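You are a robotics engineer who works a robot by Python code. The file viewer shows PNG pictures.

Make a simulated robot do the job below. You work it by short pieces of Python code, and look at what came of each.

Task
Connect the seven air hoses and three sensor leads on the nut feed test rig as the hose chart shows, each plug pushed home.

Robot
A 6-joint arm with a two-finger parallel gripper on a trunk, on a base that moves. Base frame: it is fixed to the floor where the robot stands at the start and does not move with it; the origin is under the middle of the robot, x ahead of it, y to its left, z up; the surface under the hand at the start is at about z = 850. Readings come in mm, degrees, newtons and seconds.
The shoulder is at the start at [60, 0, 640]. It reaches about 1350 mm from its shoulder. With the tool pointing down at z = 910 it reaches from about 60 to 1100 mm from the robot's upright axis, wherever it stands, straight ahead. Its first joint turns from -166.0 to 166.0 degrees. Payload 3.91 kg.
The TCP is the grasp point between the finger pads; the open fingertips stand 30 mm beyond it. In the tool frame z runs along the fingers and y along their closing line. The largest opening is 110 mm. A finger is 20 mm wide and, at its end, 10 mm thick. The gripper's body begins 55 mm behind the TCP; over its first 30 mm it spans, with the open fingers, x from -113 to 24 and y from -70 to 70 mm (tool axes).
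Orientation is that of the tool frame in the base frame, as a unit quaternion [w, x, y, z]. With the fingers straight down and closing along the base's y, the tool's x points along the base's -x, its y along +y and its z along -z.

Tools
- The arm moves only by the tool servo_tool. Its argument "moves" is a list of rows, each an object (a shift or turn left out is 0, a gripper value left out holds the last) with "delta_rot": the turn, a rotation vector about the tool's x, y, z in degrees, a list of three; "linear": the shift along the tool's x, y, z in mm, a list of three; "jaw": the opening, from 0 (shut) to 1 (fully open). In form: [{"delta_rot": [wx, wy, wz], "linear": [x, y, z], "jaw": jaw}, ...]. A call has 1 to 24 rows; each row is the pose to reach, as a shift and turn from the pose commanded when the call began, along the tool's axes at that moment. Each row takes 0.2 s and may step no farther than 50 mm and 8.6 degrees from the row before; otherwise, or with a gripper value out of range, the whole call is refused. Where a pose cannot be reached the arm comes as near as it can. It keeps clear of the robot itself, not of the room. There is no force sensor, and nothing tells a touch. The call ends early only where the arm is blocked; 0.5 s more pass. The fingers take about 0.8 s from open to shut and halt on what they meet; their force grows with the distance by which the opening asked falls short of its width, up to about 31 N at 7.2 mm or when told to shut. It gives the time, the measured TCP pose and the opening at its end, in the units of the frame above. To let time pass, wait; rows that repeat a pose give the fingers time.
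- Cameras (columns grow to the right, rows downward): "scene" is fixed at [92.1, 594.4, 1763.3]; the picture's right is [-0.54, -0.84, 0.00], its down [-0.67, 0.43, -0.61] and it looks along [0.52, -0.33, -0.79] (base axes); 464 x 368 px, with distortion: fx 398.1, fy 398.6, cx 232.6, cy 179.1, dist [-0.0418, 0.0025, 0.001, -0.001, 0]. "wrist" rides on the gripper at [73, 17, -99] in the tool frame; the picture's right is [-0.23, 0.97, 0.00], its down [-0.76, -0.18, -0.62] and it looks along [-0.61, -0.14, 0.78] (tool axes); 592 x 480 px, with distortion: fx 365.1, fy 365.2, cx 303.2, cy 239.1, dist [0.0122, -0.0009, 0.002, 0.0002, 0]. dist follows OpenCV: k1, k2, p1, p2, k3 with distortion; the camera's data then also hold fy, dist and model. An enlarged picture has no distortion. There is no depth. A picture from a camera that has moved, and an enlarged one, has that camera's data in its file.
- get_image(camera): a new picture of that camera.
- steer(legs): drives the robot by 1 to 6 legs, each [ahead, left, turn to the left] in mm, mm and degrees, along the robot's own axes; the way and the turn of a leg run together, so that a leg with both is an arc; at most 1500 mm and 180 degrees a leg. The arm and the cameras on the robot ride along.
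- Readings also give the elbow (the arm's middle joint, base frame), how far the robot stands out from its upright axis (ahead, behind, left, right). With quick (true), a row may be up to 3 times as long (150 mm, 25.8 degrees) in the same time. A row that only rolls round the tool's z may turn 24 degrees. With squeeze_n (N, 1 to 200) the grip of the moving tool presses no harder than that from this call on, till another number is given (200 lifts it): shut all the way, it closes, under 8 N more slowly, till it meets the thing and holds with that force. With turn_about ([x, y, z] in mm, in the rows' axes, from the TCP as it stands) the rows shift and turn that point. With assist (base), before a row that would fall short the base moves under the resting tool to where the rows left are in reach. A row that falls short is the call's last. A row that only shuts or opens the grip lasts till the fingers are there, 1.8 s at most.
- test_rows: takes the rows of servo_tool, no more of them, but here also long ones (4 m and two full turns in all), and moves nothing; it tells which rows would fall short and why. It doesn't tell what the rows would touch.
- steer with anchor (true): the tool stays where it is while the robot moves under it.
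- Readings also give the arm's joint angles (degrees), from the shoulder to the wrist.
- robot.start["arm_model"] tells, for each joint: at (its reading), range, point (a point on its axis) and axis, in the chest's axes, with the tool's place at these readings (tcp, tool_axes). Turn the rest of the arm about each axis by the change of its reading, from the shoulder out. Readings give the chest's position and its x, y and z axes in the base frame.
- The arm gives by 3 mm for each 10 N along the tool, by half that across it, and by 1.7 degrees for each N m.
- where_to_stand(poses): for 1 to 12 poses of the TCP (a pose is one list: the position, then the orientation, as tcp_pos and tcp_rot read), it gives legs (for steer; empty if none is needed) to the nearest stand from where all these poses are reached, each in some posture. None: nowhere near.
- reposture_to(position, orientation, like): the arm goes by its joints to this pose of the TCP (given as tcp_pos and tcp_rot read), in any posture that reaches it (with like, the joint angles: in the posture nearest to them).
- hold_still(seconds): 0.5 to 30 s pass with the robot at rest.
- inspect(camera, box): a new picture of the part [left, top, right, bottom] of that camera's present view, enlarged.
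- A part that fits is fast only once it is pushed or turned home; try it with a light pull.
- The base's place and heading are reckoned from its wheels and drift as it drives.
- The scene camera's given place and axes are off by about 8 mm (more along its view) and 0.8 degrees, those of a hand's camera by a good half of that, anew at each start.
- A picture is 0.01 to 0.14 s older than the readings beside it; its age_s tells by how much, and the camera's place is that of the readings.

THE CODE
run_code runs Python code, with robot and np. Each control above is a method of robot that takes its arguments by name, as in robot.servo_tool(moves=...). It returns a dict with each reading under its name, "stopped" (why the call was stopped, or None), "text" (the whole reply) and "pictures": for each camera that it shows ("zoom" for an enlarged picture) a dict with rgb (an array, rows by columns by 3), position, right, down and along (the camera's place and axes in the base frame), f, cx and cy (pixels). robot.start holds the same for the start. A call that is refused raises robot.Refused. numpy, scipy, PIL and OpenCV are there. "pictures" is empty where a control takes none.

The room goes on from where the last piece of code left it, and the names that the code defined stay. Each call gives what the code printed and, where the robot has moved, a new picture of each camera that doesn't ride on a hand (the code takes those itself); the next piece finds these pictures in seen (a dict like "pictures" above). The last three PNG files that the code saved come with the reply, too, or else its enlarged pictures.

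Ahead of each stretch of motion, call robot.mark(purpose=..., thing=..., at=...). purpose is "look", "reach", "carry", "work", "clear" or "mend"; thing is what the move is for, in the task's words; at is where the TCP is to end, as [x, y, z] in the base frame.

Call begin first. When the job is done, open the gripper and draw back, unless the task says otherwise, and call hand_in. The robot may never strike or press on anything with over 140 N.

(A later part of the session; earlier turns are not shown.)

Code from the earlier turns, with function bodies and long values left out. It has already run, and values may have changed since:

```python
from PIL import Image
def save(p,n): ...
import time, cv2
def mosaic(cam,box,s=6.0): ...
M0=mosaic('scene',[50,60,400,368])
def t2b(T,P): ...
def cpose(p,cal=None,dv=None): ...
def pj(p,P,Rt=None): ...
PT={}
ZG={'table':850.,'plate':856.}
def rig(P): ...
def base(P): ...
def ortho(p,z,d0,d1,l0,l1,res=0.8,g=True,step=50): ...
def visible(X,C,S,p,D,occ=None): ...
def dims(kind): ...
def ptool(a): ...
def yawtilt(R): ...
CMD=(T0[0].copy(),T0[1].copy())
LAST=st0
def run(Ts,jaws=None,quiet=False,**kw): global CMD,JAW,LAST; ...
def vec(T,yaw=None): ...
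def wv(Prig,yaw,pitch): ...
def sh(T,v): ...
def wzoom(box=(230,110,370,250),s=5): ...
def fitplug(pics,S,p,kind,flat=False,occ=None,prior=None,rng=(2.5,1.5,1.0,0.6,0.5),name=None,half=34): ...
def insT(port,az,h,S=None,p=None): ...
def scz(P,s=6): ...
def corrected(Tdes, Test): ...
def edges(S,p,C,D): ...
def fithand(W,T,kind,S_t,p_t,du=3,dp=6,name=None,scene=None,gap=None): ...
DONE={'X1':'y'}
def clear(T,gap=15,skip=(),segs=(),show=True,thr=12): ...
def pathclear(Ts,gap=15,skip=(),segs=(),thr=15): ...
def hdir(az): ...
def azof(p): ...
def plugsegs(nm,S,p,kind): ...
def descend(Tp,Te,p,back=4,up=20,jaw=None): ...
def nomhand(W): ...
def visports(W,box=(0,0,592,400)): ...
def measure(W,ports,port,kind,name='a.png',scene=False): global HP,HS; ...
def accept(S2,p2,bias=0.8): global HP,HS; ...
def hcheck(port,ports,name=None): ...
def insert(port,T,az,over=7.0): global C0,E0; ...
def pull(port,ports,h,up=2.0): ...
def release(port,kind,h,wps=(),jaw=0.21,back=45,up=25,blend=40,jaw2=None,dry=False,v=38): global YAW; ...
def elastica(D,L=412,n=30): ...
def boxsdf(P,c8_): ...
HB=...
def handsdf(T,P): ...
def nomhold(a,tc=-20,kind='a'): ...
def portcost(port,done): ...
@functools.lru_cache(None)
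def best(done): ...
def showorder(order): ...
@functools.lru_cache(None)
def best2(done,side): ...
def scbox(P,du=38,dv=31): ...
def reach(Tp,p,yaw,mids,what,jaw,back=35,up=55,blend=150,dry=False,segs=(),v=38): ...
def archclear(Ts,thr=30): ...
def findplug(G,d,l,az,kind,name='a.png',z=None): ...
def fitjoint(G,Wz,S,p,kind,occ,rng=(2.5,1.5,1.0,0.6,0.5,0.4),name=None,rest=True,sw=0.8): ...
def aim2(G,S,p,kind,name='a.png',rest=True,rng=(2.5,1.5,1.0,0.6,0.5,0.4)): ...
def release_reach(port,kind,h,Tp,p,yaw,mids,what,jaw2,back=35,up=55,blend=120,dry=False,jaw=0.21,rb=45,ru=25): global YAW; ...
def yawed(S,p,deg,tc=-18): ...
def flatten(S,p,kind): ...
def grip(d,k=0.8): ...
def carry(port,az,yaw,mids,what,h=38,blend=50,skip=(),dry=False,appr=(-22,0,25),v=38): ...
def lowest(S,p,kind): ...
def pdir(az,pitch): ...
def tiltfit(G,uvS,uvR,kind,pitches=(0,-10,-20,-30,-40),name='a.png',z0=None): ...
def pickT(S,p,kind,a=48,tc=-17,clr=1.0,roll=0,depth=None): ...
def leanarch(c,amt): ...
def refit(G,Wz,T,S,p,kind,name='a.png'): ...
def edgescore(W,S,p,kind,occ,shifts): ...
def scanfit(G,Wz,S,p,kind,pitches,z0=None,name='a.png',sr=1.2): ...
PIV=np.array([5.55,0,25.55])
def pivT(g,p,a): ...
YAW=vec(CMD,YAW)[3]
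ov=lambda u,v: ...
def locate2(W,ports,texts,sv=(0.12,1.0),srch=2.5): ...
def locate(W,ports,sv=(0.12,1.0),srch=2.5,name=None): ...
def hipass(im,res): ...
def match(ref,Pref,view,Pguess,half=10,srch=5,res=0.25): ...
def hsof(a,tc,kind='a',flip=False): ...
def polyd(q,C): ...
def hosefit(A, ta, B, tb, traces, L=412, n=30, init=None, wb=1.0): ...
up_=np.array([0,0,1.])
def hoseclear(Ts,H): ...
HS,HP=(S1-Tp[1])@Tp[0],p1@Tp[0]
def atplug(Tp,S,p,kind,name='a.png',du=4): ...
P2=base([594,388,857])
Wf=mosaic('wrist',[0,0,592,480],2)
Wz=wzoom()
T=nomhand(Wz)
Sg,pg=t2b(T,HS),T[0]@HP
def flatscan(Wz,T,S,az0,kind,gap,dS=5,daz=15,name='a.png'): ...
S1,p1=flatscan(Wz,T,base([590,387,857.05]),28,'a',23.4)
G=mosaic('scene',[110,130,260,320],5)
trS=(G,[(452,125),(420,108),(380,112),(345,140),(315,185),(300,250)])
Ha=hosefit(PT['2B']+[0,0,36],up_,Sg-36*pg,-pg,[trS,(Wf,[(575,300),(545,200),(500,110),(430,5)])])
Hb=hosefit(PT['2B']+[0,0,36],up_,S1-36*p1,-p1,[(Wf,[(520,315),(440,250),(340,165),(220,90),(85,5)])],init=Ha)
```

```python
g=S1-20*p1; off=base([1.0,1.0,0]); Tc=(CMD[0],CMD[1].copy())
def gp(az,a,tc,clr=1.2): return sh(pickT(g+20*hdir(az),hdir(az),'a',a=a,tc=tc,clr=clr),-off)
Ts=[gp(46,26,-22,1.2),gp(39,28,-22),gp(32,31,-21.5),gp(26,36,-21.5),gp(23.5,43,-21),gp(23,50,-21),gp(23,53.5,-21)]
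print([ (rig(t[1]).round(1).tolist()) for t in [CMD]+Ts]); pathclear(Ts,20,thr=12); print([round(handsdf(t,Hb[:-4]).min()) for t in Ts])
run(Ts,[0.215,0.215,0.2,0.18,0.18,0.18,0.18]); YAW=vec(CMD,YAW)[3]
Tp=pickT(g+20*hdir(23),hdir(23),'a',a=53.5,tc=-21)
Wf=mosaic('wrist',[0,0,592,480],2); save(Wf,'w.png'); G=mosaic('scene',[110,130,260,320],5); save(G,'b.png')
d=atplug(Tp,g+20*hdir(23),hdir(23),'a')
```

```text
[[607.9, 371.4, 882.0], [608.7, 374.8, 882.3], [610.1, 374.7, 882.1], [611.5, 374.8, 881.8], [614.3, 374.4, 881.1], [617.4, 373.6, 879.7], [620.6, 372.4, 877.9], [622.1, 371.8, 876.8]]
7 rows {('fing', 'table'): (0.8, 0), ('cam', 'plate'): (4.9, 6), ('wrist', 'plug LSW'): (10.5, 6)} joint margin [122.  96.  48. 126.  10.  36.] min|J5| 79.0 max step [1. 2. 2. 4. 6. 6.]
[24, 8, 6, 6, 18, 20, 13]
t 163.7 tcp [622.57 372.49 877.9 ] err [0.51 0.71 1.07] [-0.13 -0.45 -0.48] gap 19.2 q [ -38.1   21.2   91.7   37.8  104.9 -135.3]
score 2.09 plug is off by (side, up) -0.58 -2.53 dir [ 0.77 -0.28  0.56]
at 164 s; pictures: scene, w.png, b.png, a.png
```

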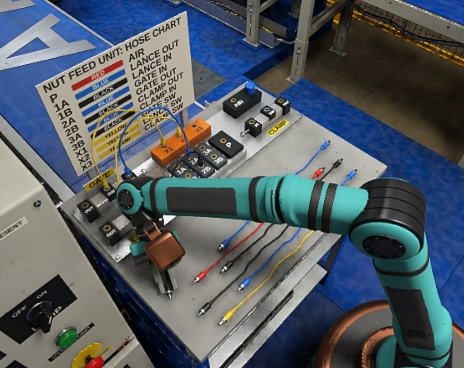

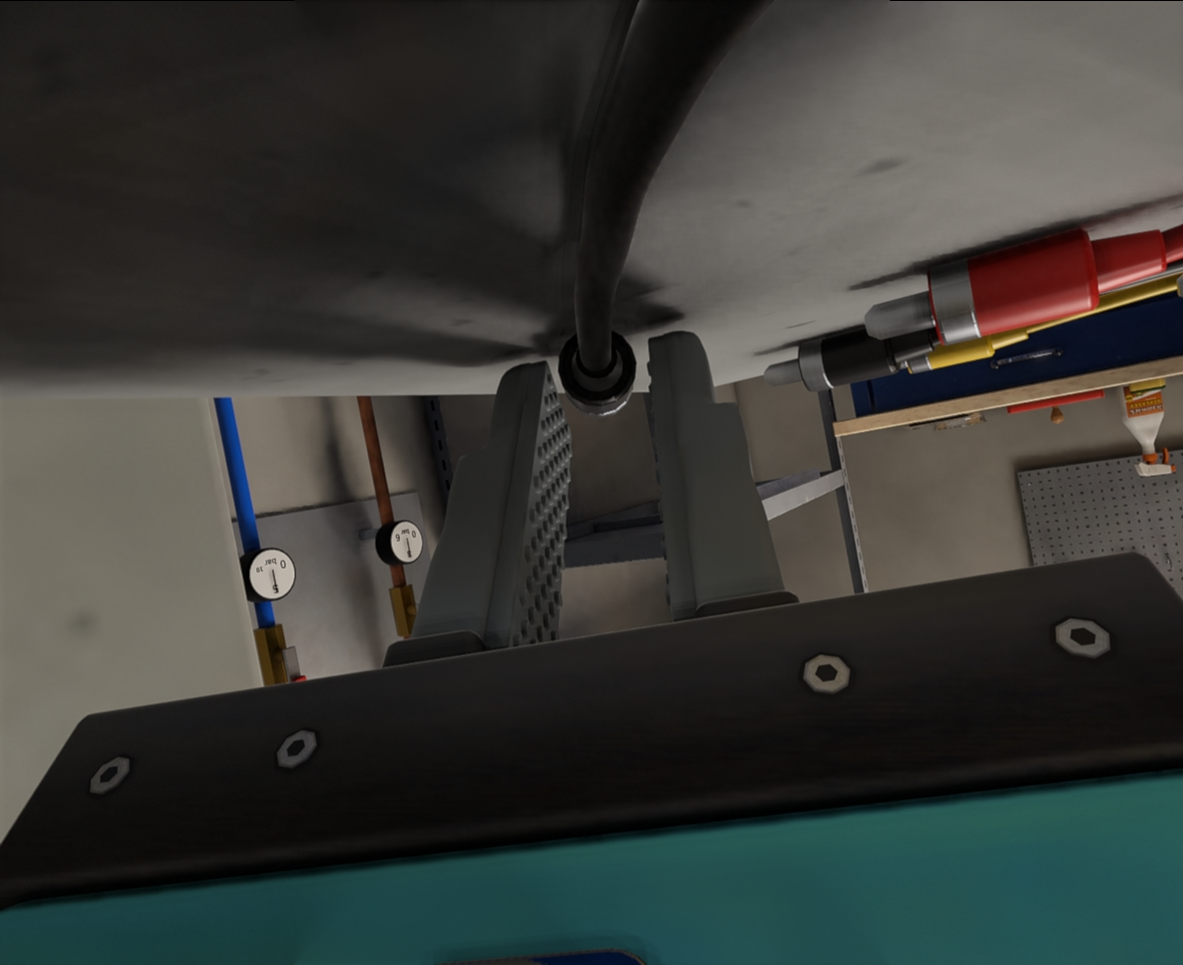

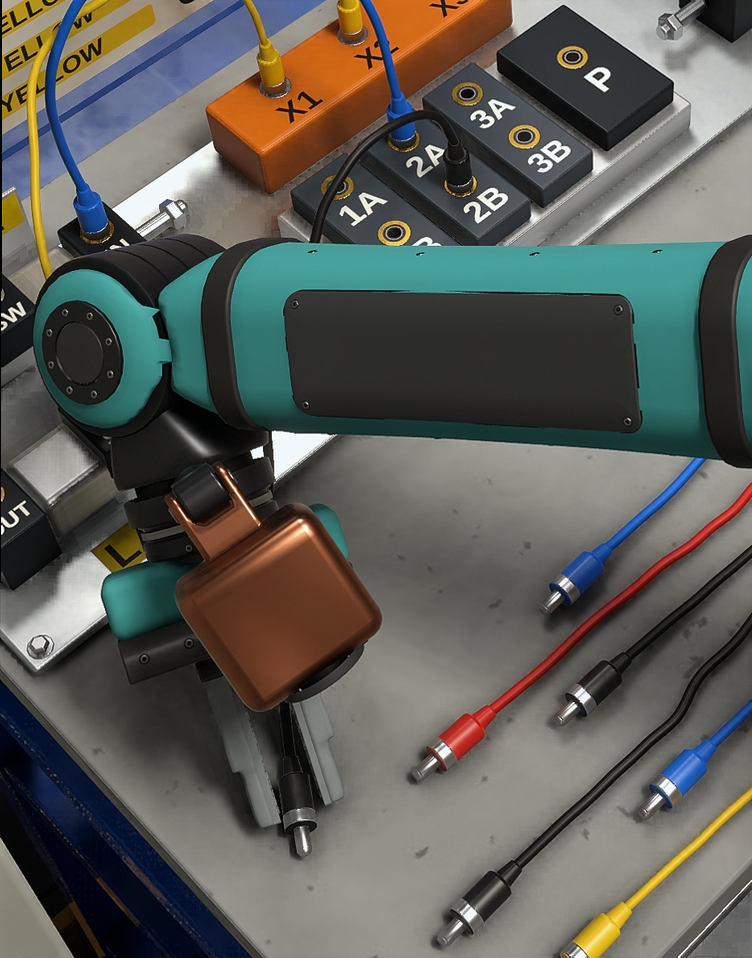

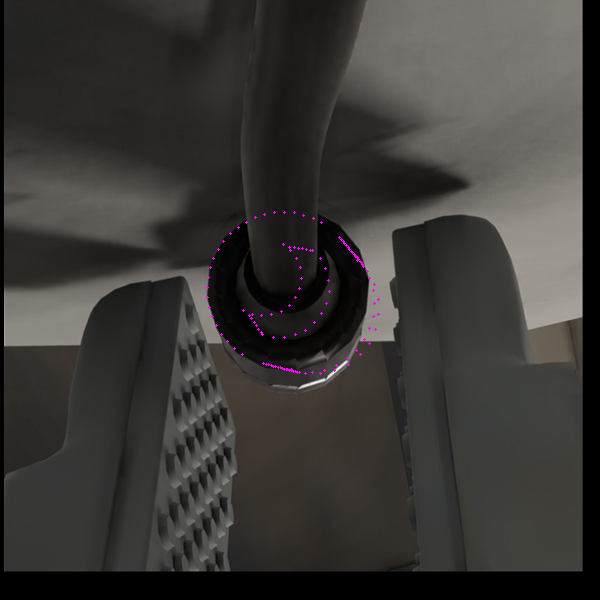

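```python
G2=scz(g+20*hdir(23)); S1b,p1b=findplug(G2,588,390,28,'a',name='b.png')
Te,S1,p1,Wz=aim2(G2,S1b,p1b,'a',rest=True,rng=(1.5,1.0,0.6,0.5,0.4))
print('in tool',(S1-Te[1])@Te[0],(S1-20*p1-Te[1])@Te[0],'want',hsof(53.5,-21)[0]-20*hsof(53.5,-21)[1], 'corner',rig(t2b(Te,np.array([10,0,30.]))), 'tc',(t2b(Te,np.array([10,0,30.]))-S1)@p1)
```

```text
plug [588.37 390.51 857.05] az 29.9
plug [588.36 390.4  857.16] az 30.3 pitch 0.3 cam shift [-0.03  0.69  0.49] off [-0.6   1.2   1.77]
in tool [-5.21 -2.75 42.71] [ 6.78 -0.37 26.88] want [ 4.34  0.   27.06] corner [604.97 380.21 852.61] tc -19.503590945896644
at 164 s; pictures: b.png, w.png, a.png
```

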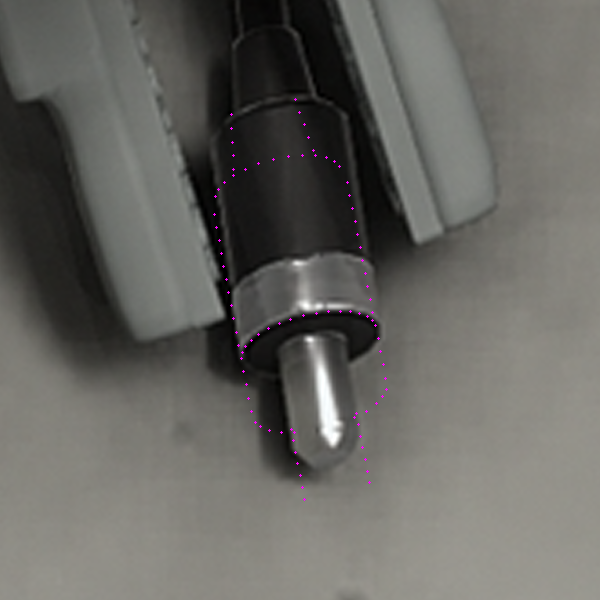

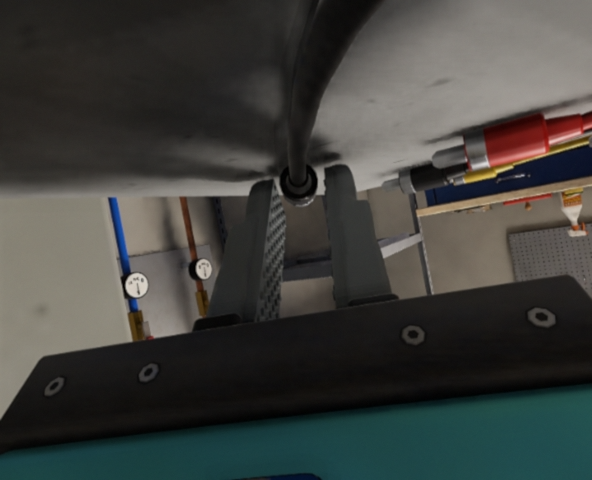

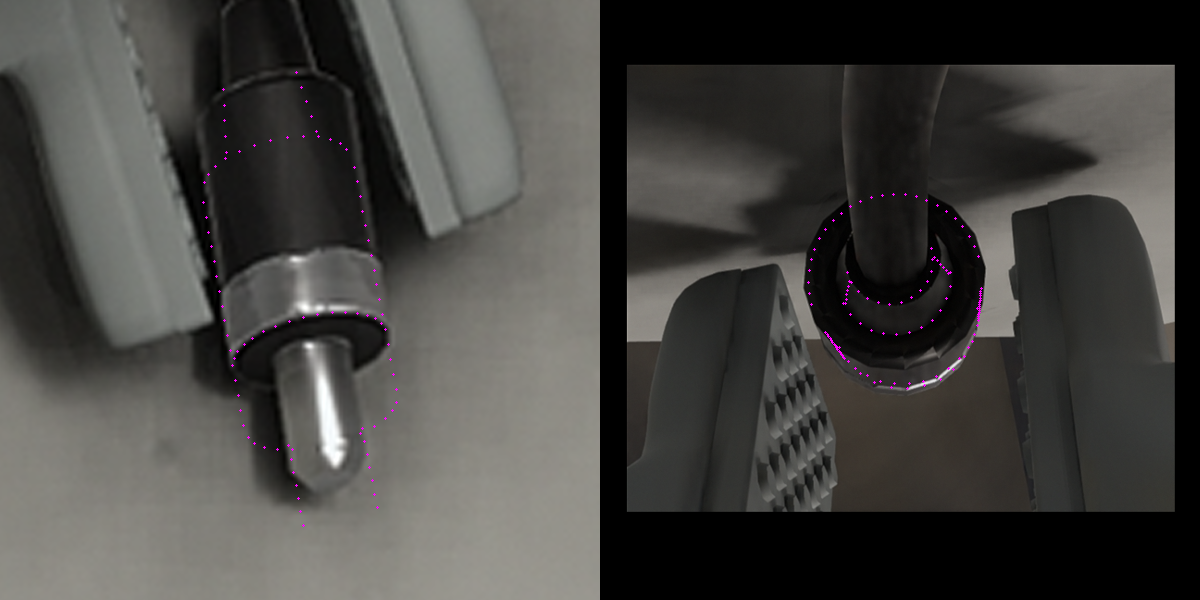

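```python
Sg=rig(S1-6.3*p1); S1b,p1b=findplug(G2,Sg[0],Sg[1],30,'a',name=None)
Te,S1,p1,Wz=aim2(G2,S1b,p1b,'a',rest=True,rng=(1.5,1.0,0.6,0.5,0.4))
print('in tool',(S1-Te[1])@Te[0],(S1-20*p1-Te[1])@Te[0],'want',hsof(53.5,-21)[0]-20*hsof(53.5,-21)[1], 'corner',rig(t2b(Te,np.array([10,0,30.]))), 'tc',(t2b(Te,np.array([10,0,30.]))-S1)@p1)
```

```text
plug [594.22 386.98 857.05] az 32.5
plug [594.25 386.92 857.05] az 32.2 pitch -0.3 cam shift [-0.09 -0.16 -0.11] off [-0.66  0.35  1.17]
in tool [-1.71 -2.7  37.21] [10.05  0.33 21.33] want [ 4.34  0.   27.06] corner [604.91 379.36 852.  ] tc -13.028569227821116
at 164 s; pictures: w.png, a.png
```

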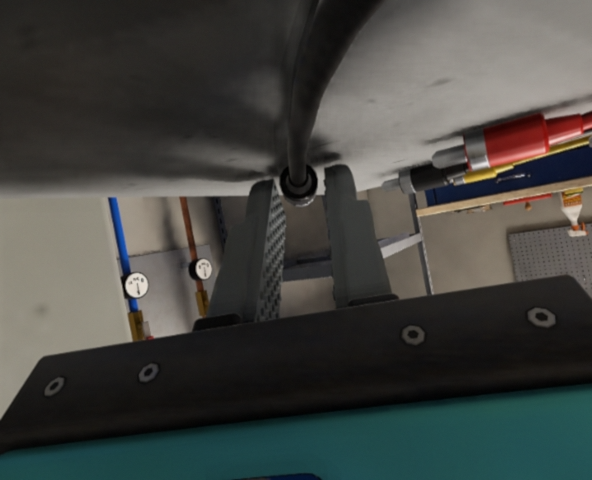

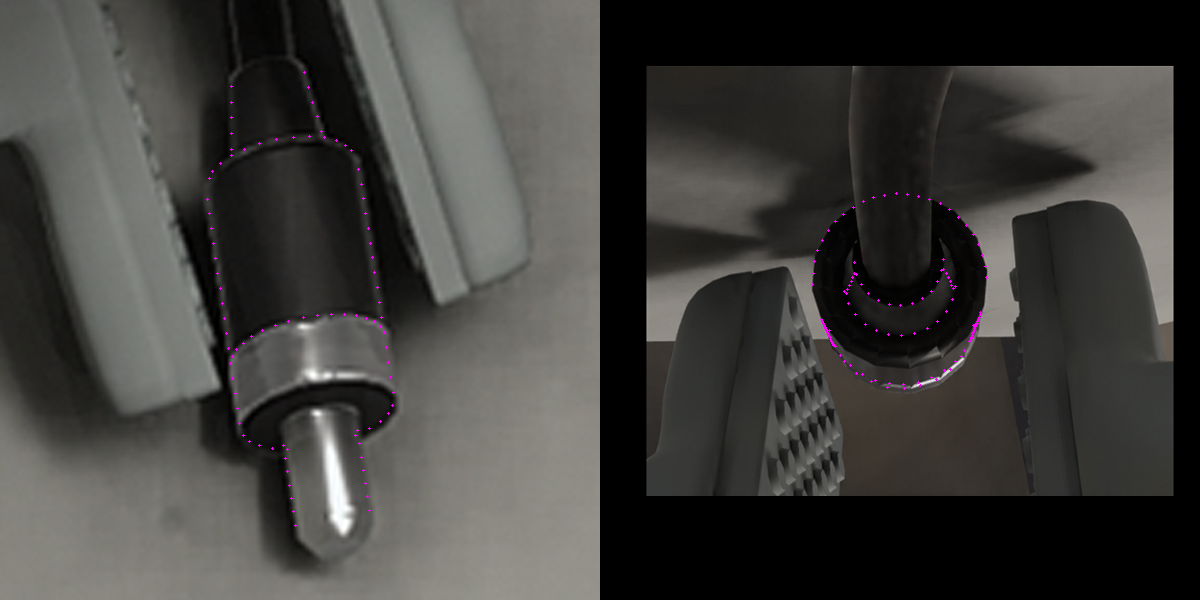

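```python
g=S1-20*p1; ph=hdir(27); Tp=pickT(g+20*ph,ph,'a',a=53.5,tc=-20.5,clr=0.9); clear(Tp,19,thr=12)
C=corrected(Tp,Te); run([C]); YAW=vec(CMD,YAW)[3]
G2=scz(S1); S1b,p1b=findplug(G2,*rig(S1)[:2],32,'a',name=None)
Te,S1,p1,Wz=aim2(G2,S1b,p1b,'a',rest=True,rng=(1.5,1.0,0.6,0.5,0.4))
print('in tool',(S1-Te[1])@Te[0],(S1-20*p1-Te[1])@Te[0],'want',hsof(53.5,-20.5)[0]-20*hsof(53.5,-20.5)[1], 'corner',rig(t2b(Te,np.array([10,0,30.]))), 'tc',(t2b(Te,np.array([10,0,30.]))-S1)@p1)
```

```text
{('fing', 'table'): 0.7, ('cam', 'plate'): 4.7}
t 165.0 tcp [628.36 367.15 876.1 ] err [-0.1  -0.29  0.62] [-0.15  0.02 -0.28] gap 19.2 q [ -37.1   21.1   92.4   39.6  103.7 -133.4]
plug [594.83 389.29 857.05] az 34.7
plug [594.98 389.29 857.04] az 35.6 pitch -0.0 cam shift [0.27 0.71 0.3 ] off [-0.69  0.84  1.24]
in tool [-7.07 -3.87 42.89] [ 4.63 -0.89 26.95] want [ 4.64  0.   26.65] corner [611.47 376.54 850.91] tc -20.836586650674686
at 165 s; pictures: scene, w.png, a.png
```

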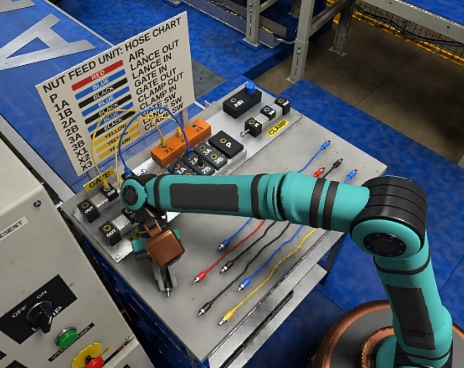

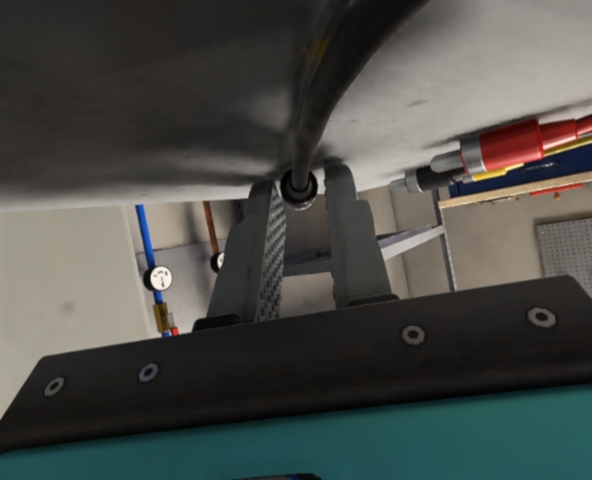

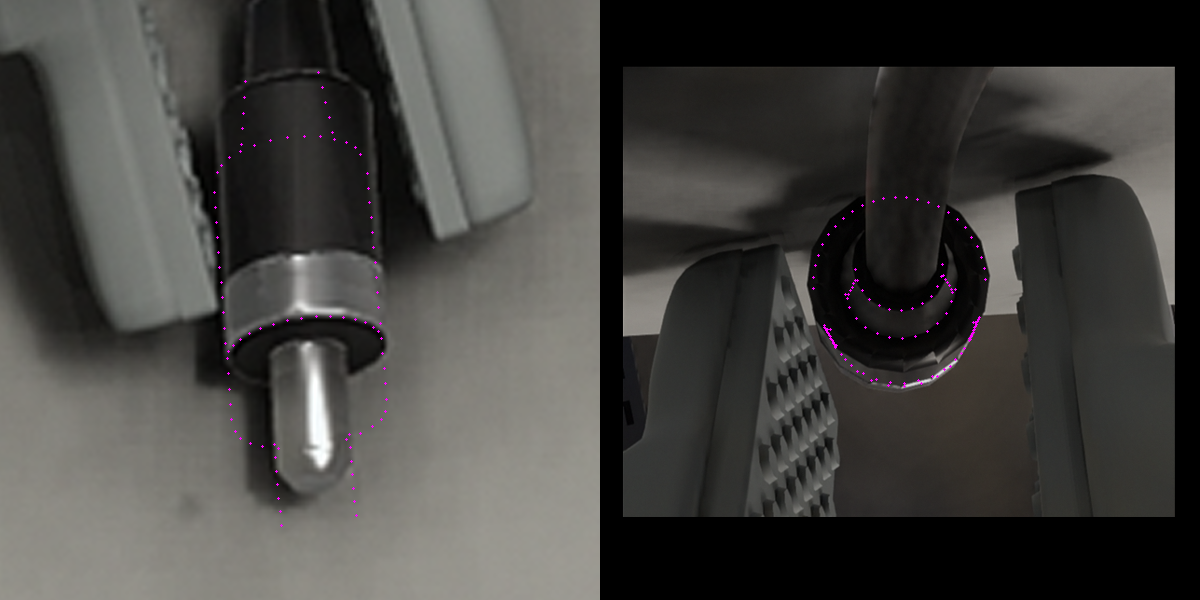

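```python
Sg=rig(S1-6.3*p1); S1b,p1b=findplug(G2,Sg[0],Sg[1],35,'a',name=None)
Te,S1,p1,Wz=aim2(G2,S1b,p1b,'a',rest=True,rng=(1.5,1.0,0.6,0.5,0.4))
cor=t2b(Te,np.array([10,0,30.])); print('corner',rig(cor),'tc',(cor-S1)@p1, (S1-20*p1-Te[1])@Te[0])
Pc=rig(t2b(Te,HB[1])); print(Pc.round(1))
for a,tc in ((53.5,-14.5),(55,-14.5),(56,-14.5),(56,-16),(54,-18)):
    hs,hp=hsof(a,tc)
    for az in (0,5,10): print(a,tc,az,end=' '); clear(insT('GOUT',az,0,hs,hp),14,thr=10)
Wf=mosaic('wrist',[0,0,592,480],2); im=Wf['rgb'].astype(float); Image.fromarray(np.clip(255*(im/255)**0.55*1.2,0,255).astype('uint8')).save('w.png')
G=mosaic('scene',[110,150,230,310],6); save(G,'b.png')
```

```text
plug [600.43 385.24 857.05] az 37.6
plug [600.38 385.18 857.05] az 36.9 pitch -0.3 cam shift [-0.17 -0.14 -0.09] off [-1.12 -0.02  0.85]
corner [611.03 375.68 850.52] tc -14.18739750651683 [ 8.13 -0.16 21.32]
[[754.8 285.4 862. ]
 [734.8 300.  862.7]
 [760.8 292.8 883.4]
 [740.8 307.3 884.1]
 [742.6 268.3 871.4]
 [722.6 282.9 872. ]
 [748.6 275.6 892.7]
 [728.6 290.2 893.4]]
53.5 -14.5 0 {('copper', 'lance'): 0.1, ('fing', 'gate'): 2.1}
53.5 -14.5 5 {('copper', 'lance'): 0.9, ('fing', 'gate'): 2.1, ('wrist', 'cab'): 9.2}
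53.5 -14.5 10 {('wrist', 'cab'): -2.9, ('fing', 'gate'): 2.1, ('copper', 'lance'): 3.1}
55 -14.5 0 {('fing', 'gate'): 2.5, ('copper', 'lance'): 3.6}
55 -14.5 5 {('fing', 'gate'): 2.5, ('copper', 'lance'): 4.4, ('wrist', 'cab'): 9.6}
55 -14.5 10 {('wrist', 'cab'): -2.1, ('fing', 'gate'): 2.5, ('copper', 'lance'): 6.6}
56 -14.5 0 {('fing', 'gate'): 2.8, ('copper', 'lance'): 5.4}
56 -14.5 5 {('fing', 'gate'): 2.8, ('copper', 'lance'): 5.3, ('wrist', 'cab'): 9.9}
56 -14.5 10 {('wrist', 'cab'): -1.5, ('fing', 'gate'): 2.8, ('copper', 'lance'): 7.9}
56 -16 0 {('fing', 'gate'): 4.3, ('copper', 'lance'): 6.2}
56 -16 5 {('fing', 'gate'): 4.3, ('copper', 'lance'): 6.1, ('wrist', 'cab'): 9.9}
56 -16 10 {('wrist', 'cab'): -1.5, ('fing', 'gate'): 4.3, ('copper', 'lance'): 8.9}
54 -18 0 {('copper', 'lance'): 4.4, ('fing', 'gate'): 5.7}
54 -18 5 {('copper', 'lance'): 4.4, ('fing', 'gate'): 5.7, ('wrist', 'cab'): 9.3}
54 -18 10 {('wrist', 'cab'): -2.6, ('fing', 'gate'): 5.7, ('copper', 'lance'): 6.9}
at 165 s; pictures: a.png, w.png, b.png
```

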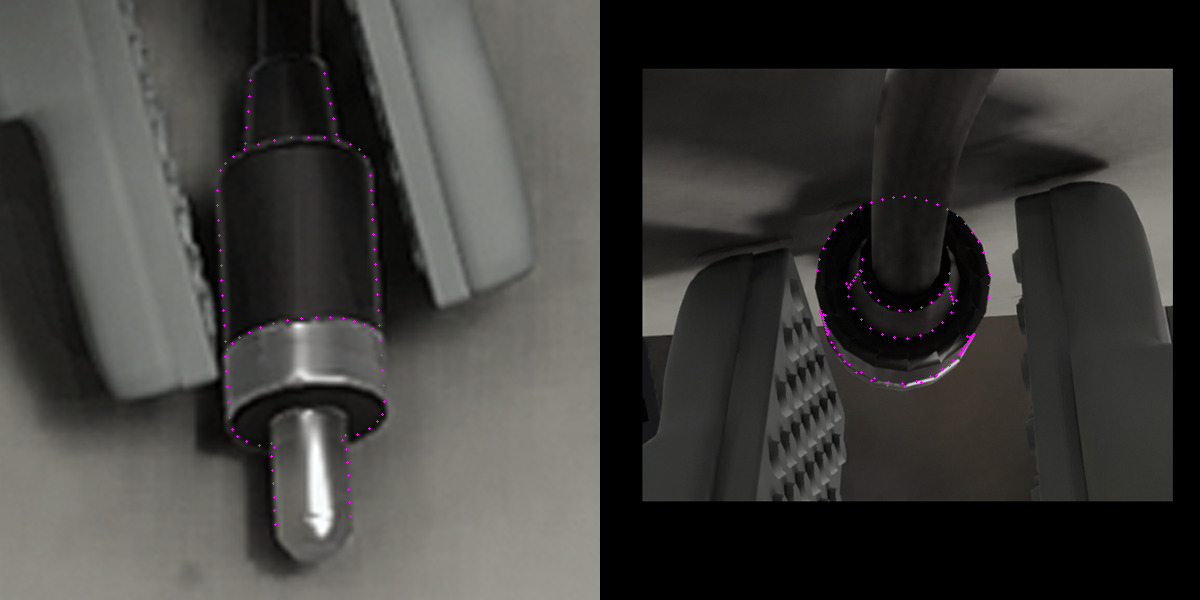

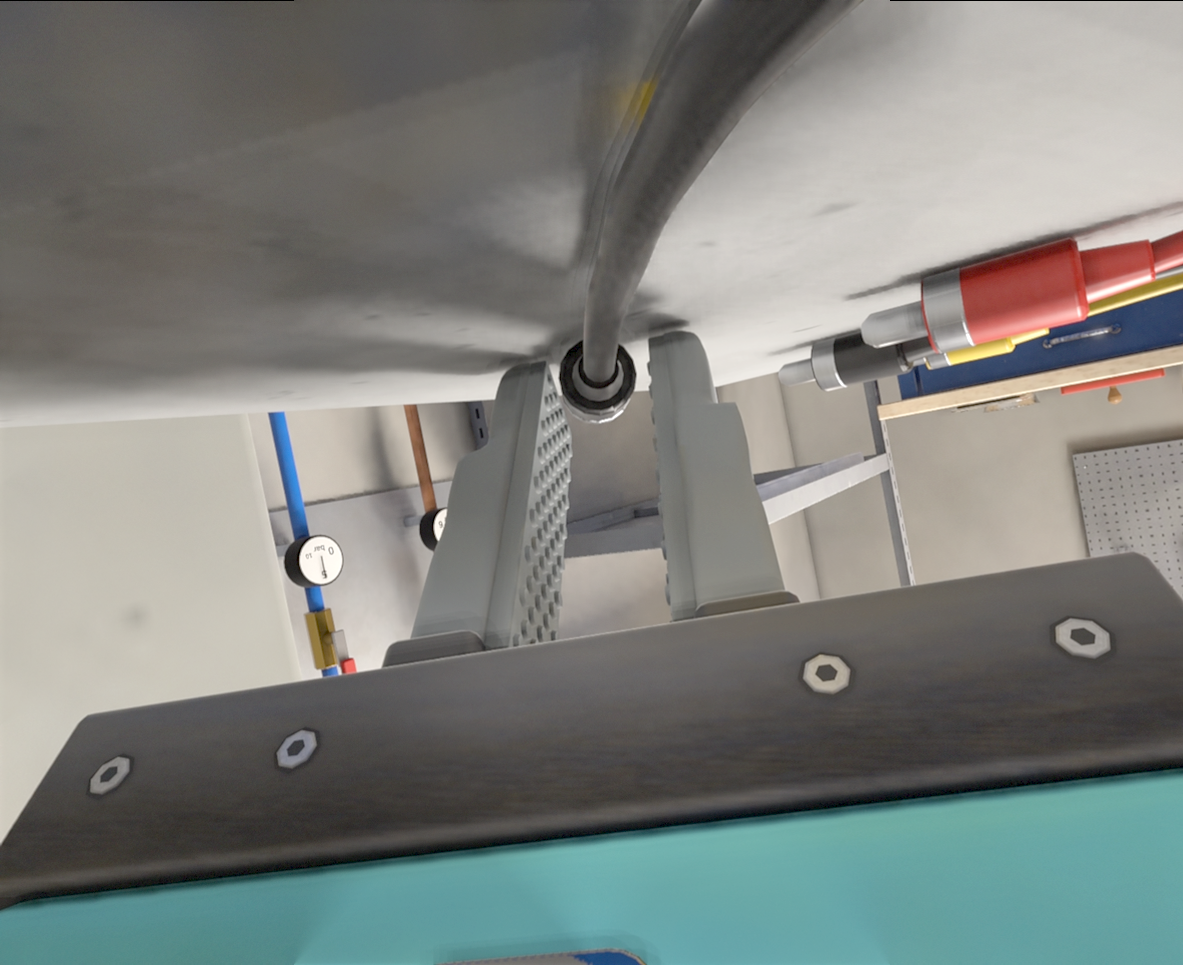

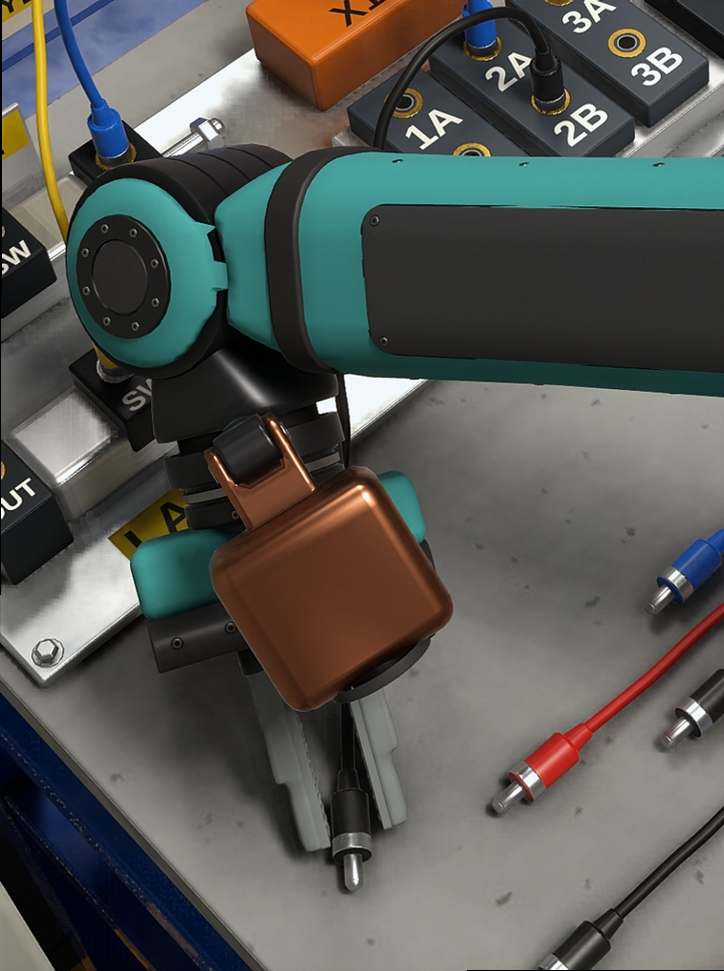

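```python
g=S1-15*p1; ph=hdir(33); Tp=pickT(g+15*ph,ph,'a',a=55,tc=-17,clr=1.0); clear(Tp,19,thr=12)
C=corrected(Tp,Te); run([C]); YAW=vec(CMD,YAW)[3]
G2=scz(S1); S1b,p1b=findplug(G2,*rig(S1)[:2],40,'a',name=None)
Te,S1,p1,Wz=aim2(G2,S1b,p1b,'a',rest=True,rng=(1.5,1.0,0.6,0.5,0.4))
cor=t2b(Te,np.array([10,0,30.])); print('corner',rig(cor),'tc',(cor-S1)@p1, (S1-17*p1-Te[1])@Te[0],yawtilt(Te[0]))
```

```text
{('cam', 'plate'): 0.4, ('fing', 'table'): 0.7, ('cam', 'table'): 8.5}
t 165.9 tcp [630.84 365.1  875.2 ] err [-0.13  0.27 -0.18] [-0.21 -0.21 -0.71] gap 19.2 q [ -35.9   20.1   94.1   43.1  100.7 -130.5]
plug [600.57 383.12 857.05] az 36.8
plug [600.8  383.18 857.03] az 36.7 pitch -0.2 cam shift [-0.93 -0.72  0.31] off [-1.83 -0.69  0.8 ]
corner [613.43 374.38 850.71] tc -15.368443576357079 [ 5.71  0.58 25.04] [160.85  -0.07 -54.79]
at 166 s; pictures: scene, w.png, a.png
```

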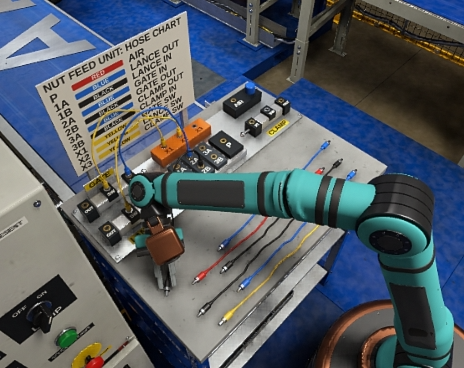

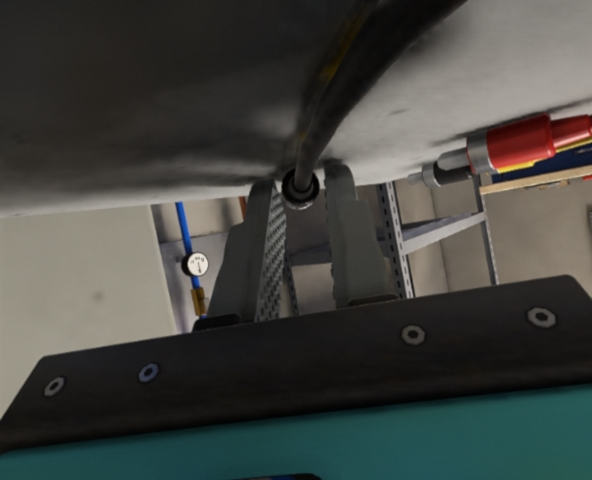

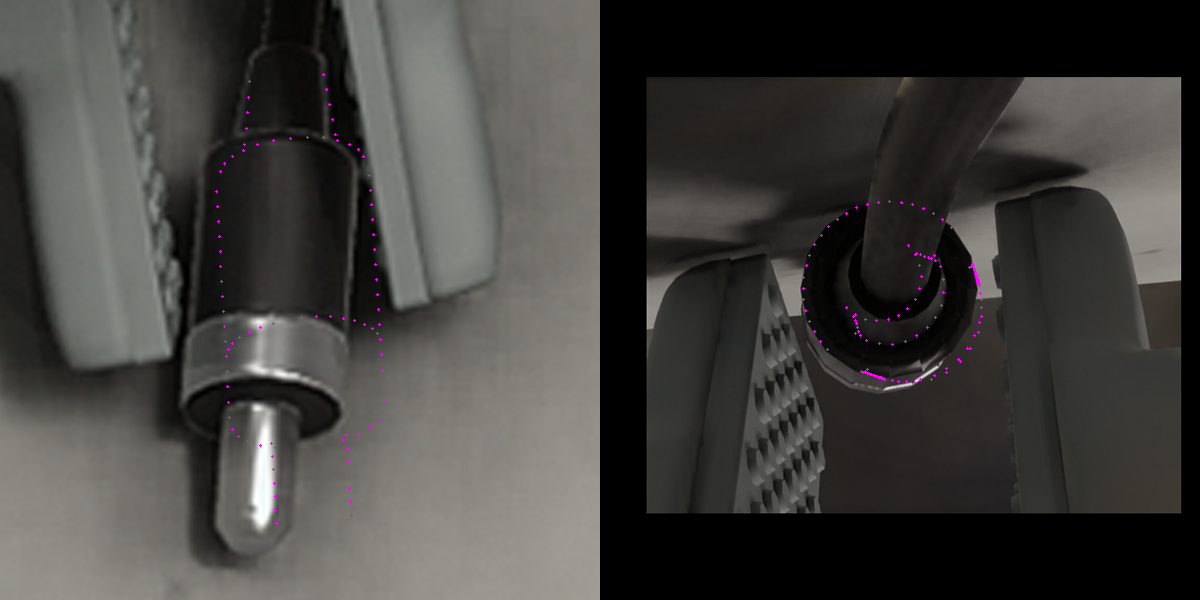

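```python
run([CMD],[0.0])
HS,HP=hsof(55,-15.3,'a'); Wz=wzoom(); T=nomhand(Wz)
S2,p2=fithand(Wz,T,'a',HS,HP,name='a.png',dp=3,scene=scz(t2b(T,HS)))
G2=scz(t2b(T,HS)); S1b,p1b=findplug(G2,*rig(t2b(T,HS))[:2],35,'a',name='b.png'); print(rig(t2b(T,S2)))
```

```text
t 166.4 tcp [631.4  366.92 877.  ] err [0.42 2.09 1.62] [-0.21 -0.21 -0.71] gap 13.5 q [ -35.9   20.2   94.    43.1  100.8 -130.4]
grid a 54.2 u 0.15 y 0.3 score 2.49 (alt a 57.2: 2.09) -> a 54.5 S [-4.25  0.26 39.63] side 0.1
plug [602.2  383.91 857.05] az 34.6
[601.74 384.33 858.63]
at 166 s; pictures: scene, a.png, b.png
```

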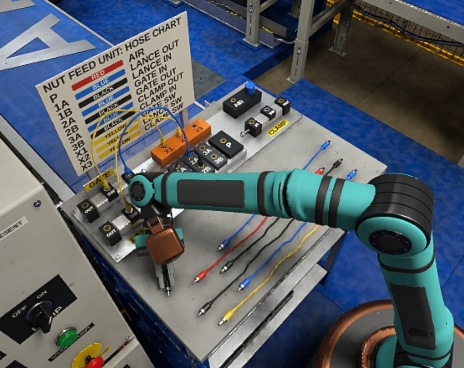

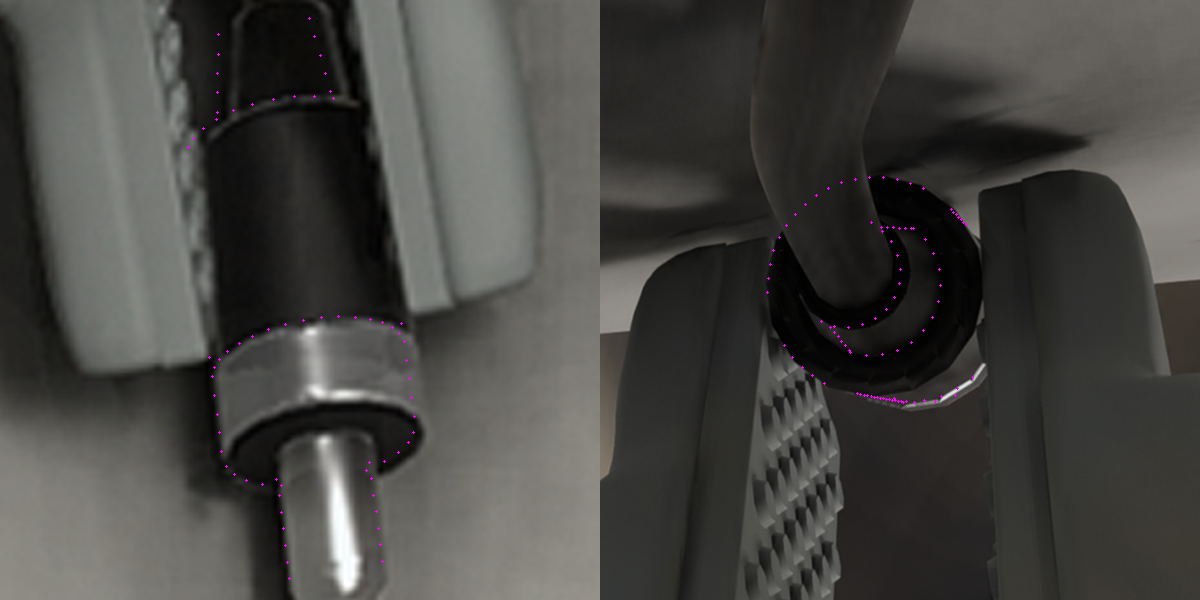

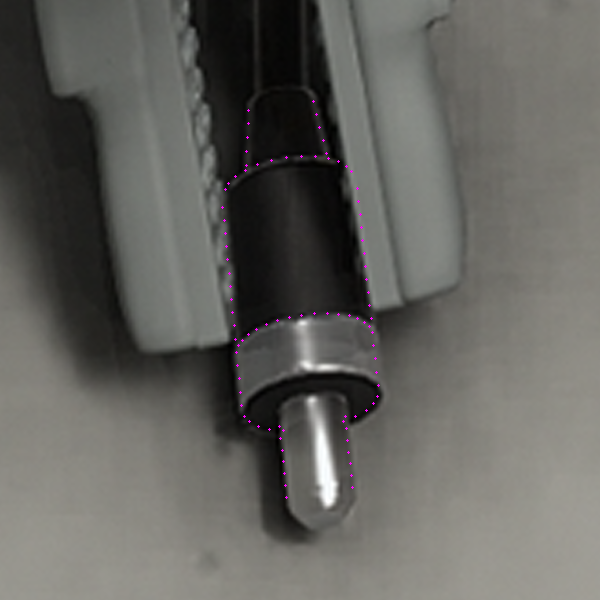

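```python
accept(np.array([-4.25,0.1,39.6]),p2,bias=0.6); DONE['2B']='a'
c=vec(CMD,YAW)
mids=[c+[0,0,65,0,0,10],wv([680,375,1025],175,-10),wv([810,392,1050],188,22)]
carry('GOUT',2,192,mids,'black hose plug',dry=True,appr=(-20,0,28),blend=70)
```

```text
15 rows {} joint margin [119.  93.  55. 123.  14.  30.] min|J5| 54.0 max step [1. 2. 4. 6. 7. 3.]
arches {'X2': (25, 0)}
[[ 631.  365.  894.  161.    0.  -52.]
 [ 641.  367.  957.  164.    0.  -38.]
 [ 662.  371.  994.  170.    0.  -23.]
 [ 693.  376. 1023.  176.    0.   -8.]
 [ 748.  384. 1038.  182.    0.    7.]
 [ 814.  391. 1040.  188.    0.   21.]
 [ 877.  394. 1002.  191.    0.   30.]
 [ 905.  394.  970.  192.    0.   35.]]
{('fing', 'gate'): 3.1, ('copper', 'lance'): 4.3}
arches {'X2': (24, 0)}
at 166 s; pictures: none, as the robot has not moved
```

```python
W,PP=carry('GOUT',2,192,mids,'black hose plug',appr=(-20,0,28),blend=70)
Gf2=mosaic('scene',[50,80,260,270],5); save(Gf2,'w.png')
```

```text
15 rows {} joint margin [119.  93.  55. 123.  14.  30.] min|J5| 54.0 max step [1. 2. 4. 6. 7. 3.]
arches {'X2': (25, 0)}
t 170.1 tcp [903.97 391.02 972.2 ] err [-1.03 -2.53  2.1 ] [-0.21 -0.25 -0.59] gap 13.4 q [ -43.4   23.9   72.9  -22.4   54.2 -139.4]
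{}
at 170 s; pictures: scene, b.png, w.png
```

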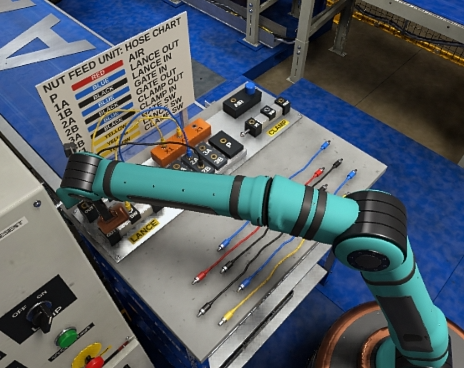

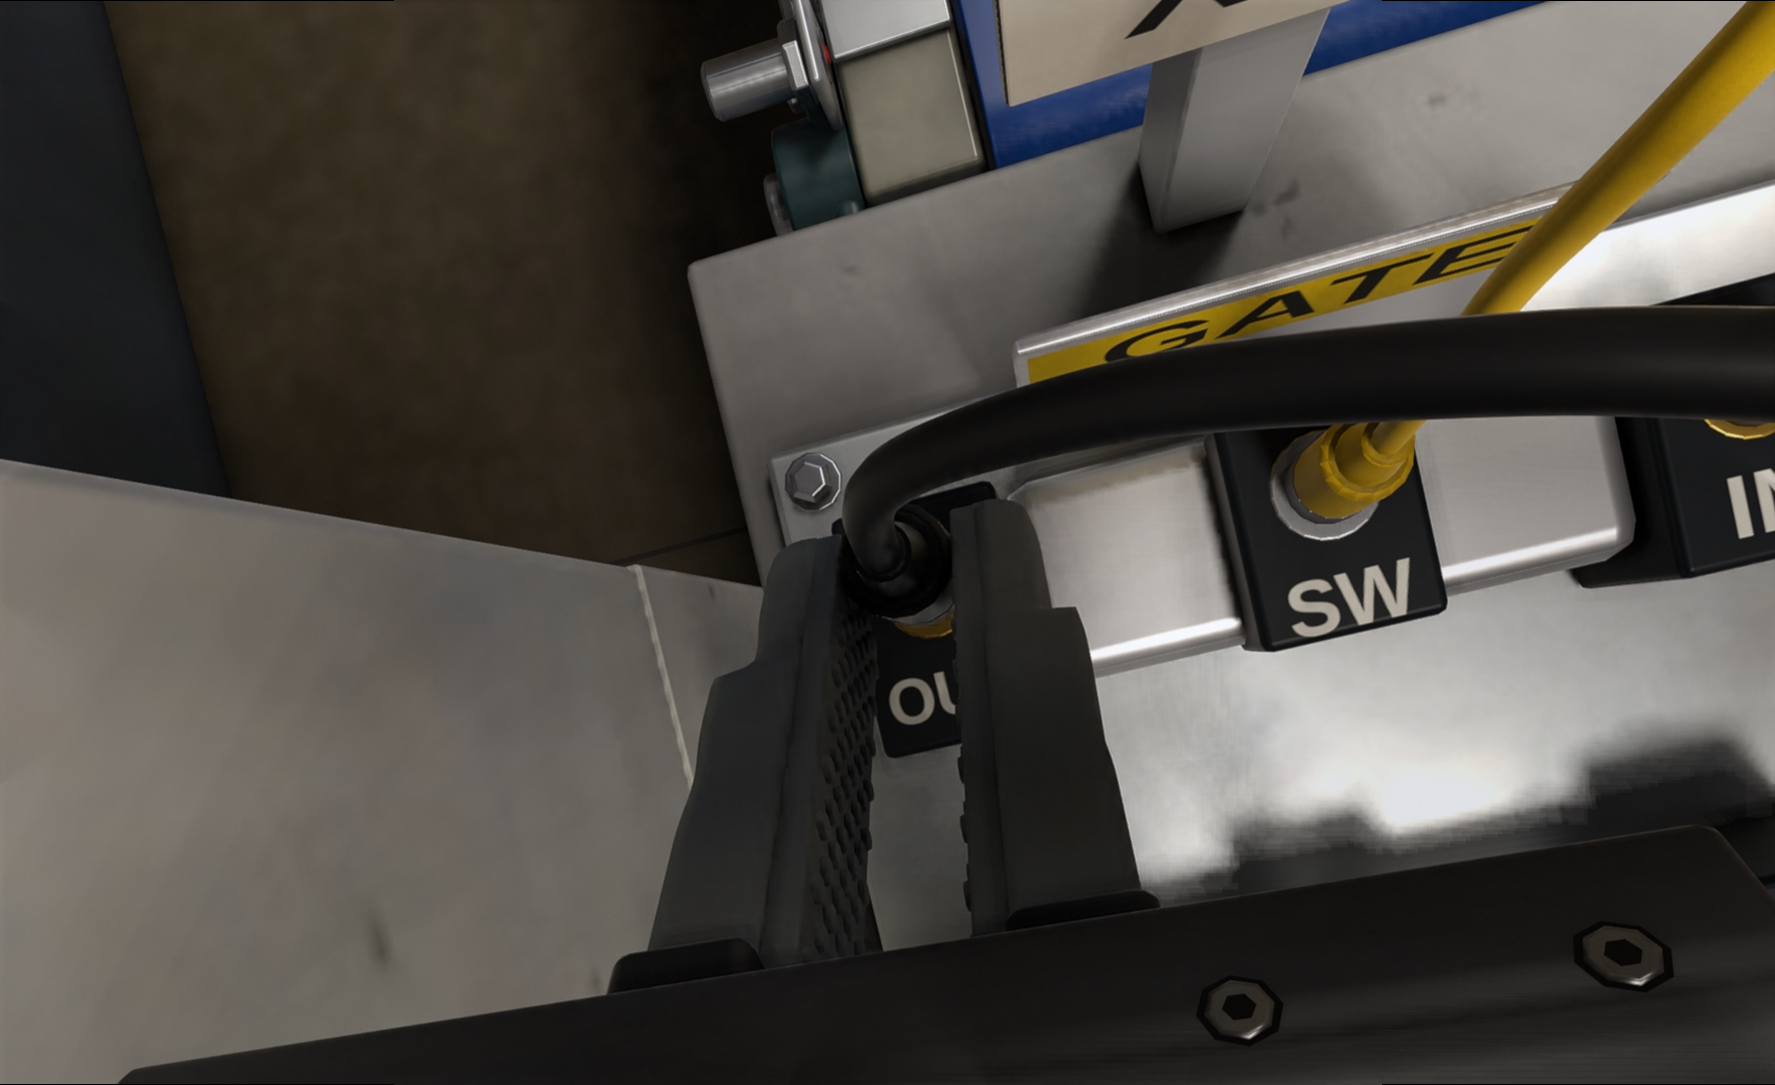

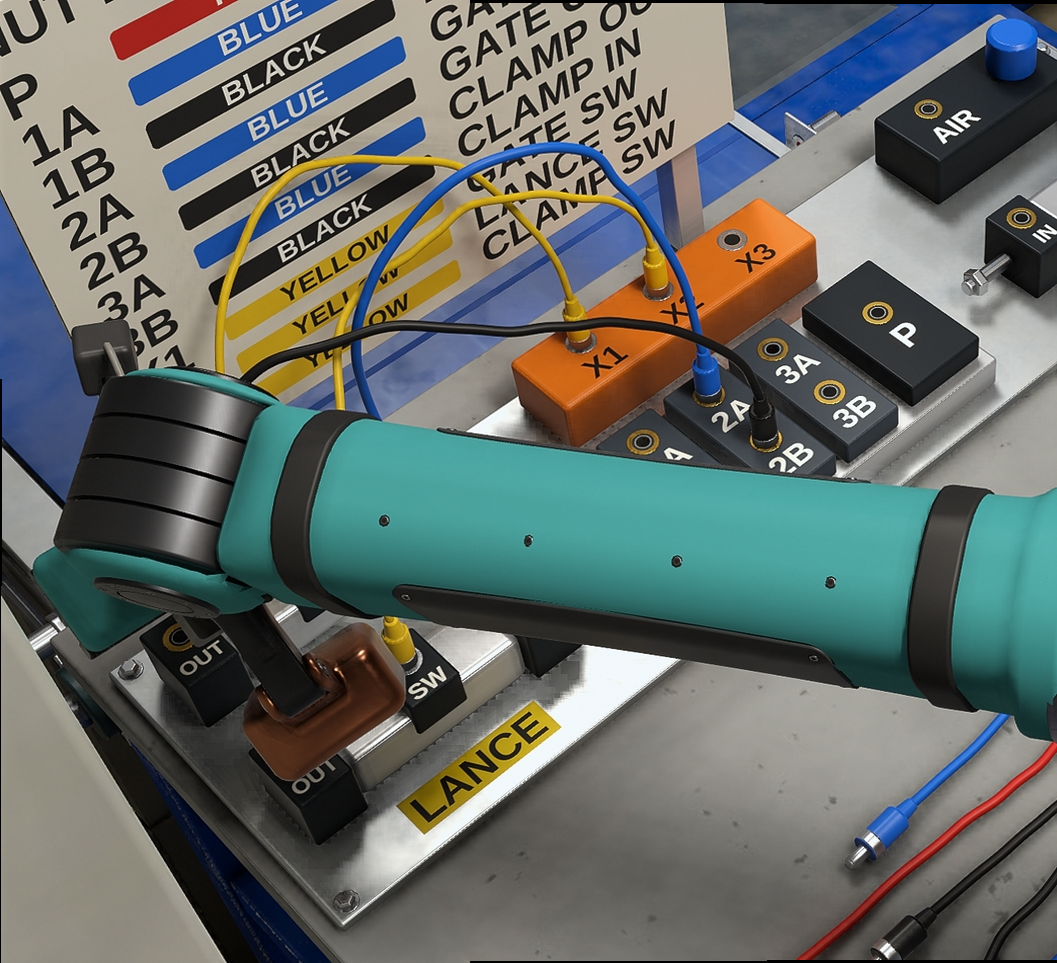

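```python
PP={'sw':(904,320,6,7),'ou':(904,399,0,4.5)}
T,S2,p2,Wz=measure(W,PP,'GOUT','a')
z=ZG['air']-0.3
A=np.array(ortho(M0,z,885,945,300,415,0.15,step=10)); B=np.array(ortho(W,z,885,945,300,415,0.15,step=10)); Image.fromarray(np.vstack([A,B])).save('b.png')
```

```text
dv [-0.07 -0.04  0.02  0.74 -1.56 -0.2 ] {'sw': (0.91, 0.04), 'ou': (0.99, 0.08)}
off [-2.43 -2.66  2.17] [-0.34 -0.39 -0.54] nominal a 55.1 [-4.25  0.1  39.6 ]
grid a 56.6 u 0.85 y 0.0 score 2.01 (alt a 59.6: 1.96) -> a 56.5 S [-3.05 -0.06 40.09] side -0.0
tip rel port: nominal [-0.62 -3.12 27.71] fit [ 0.94 -3.02 28.01] tilt [ 1.77 -0.39]
at 170 s; pictures: a.png, b.png
```

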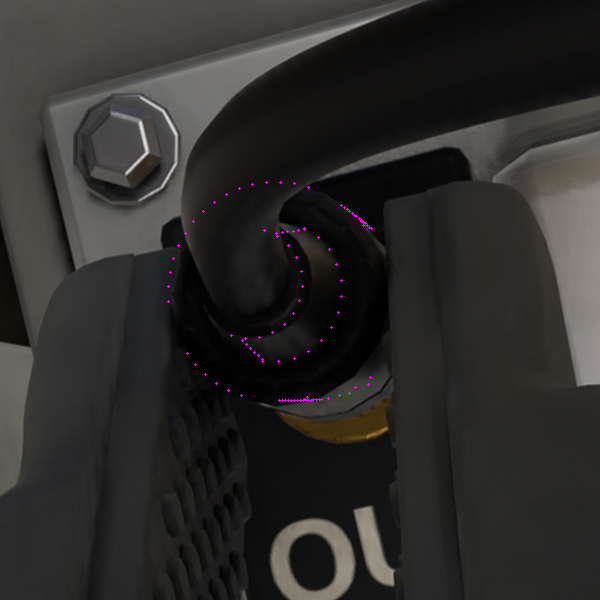

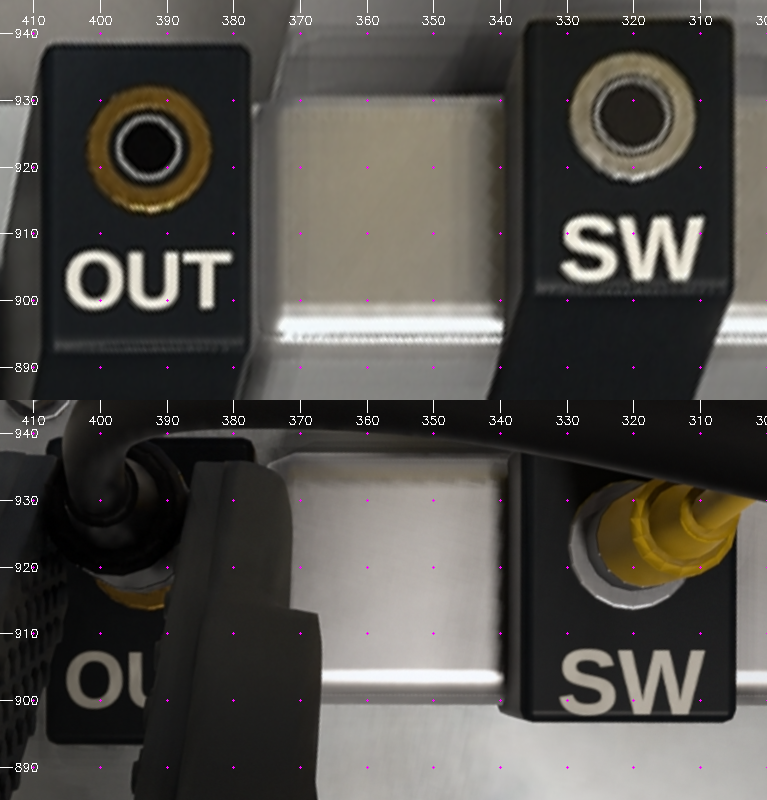

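```python
HS=np.array([-4.35,0.05,39.6]); HP=ptool(54.8)
insert('GOUT',T,2)
W=mosaic('wrist',[0,0,592,360],3); save(W,'b.png')
W,T,h=hcheck('GOUT',PP)
```

```text
{('fing', 'gate'): 3.1, ('copper', 'lance'): 3.7}
t 172.1 tcp [906.34 394.77 933.5 ] err [-1.4  -1.52 10.01] [-0.38 -0.27 -0.66] gap 13.4 q [ -43.4   24.7   75.9  -23.4   50.9 -137.5]
dv [-0.01 -0.02 -0.01  0.45 -0.37 -0.45] {'sw': (0.9, 0.02), 'ou': (0.96, 0.05)}
  h [ 0.91 -0.1   0.32] defl [-3.4 -2.6  9.5] [-0.48 -0.37 -0.59]
at 172 s; pictures: scene, b.png, w.png
```

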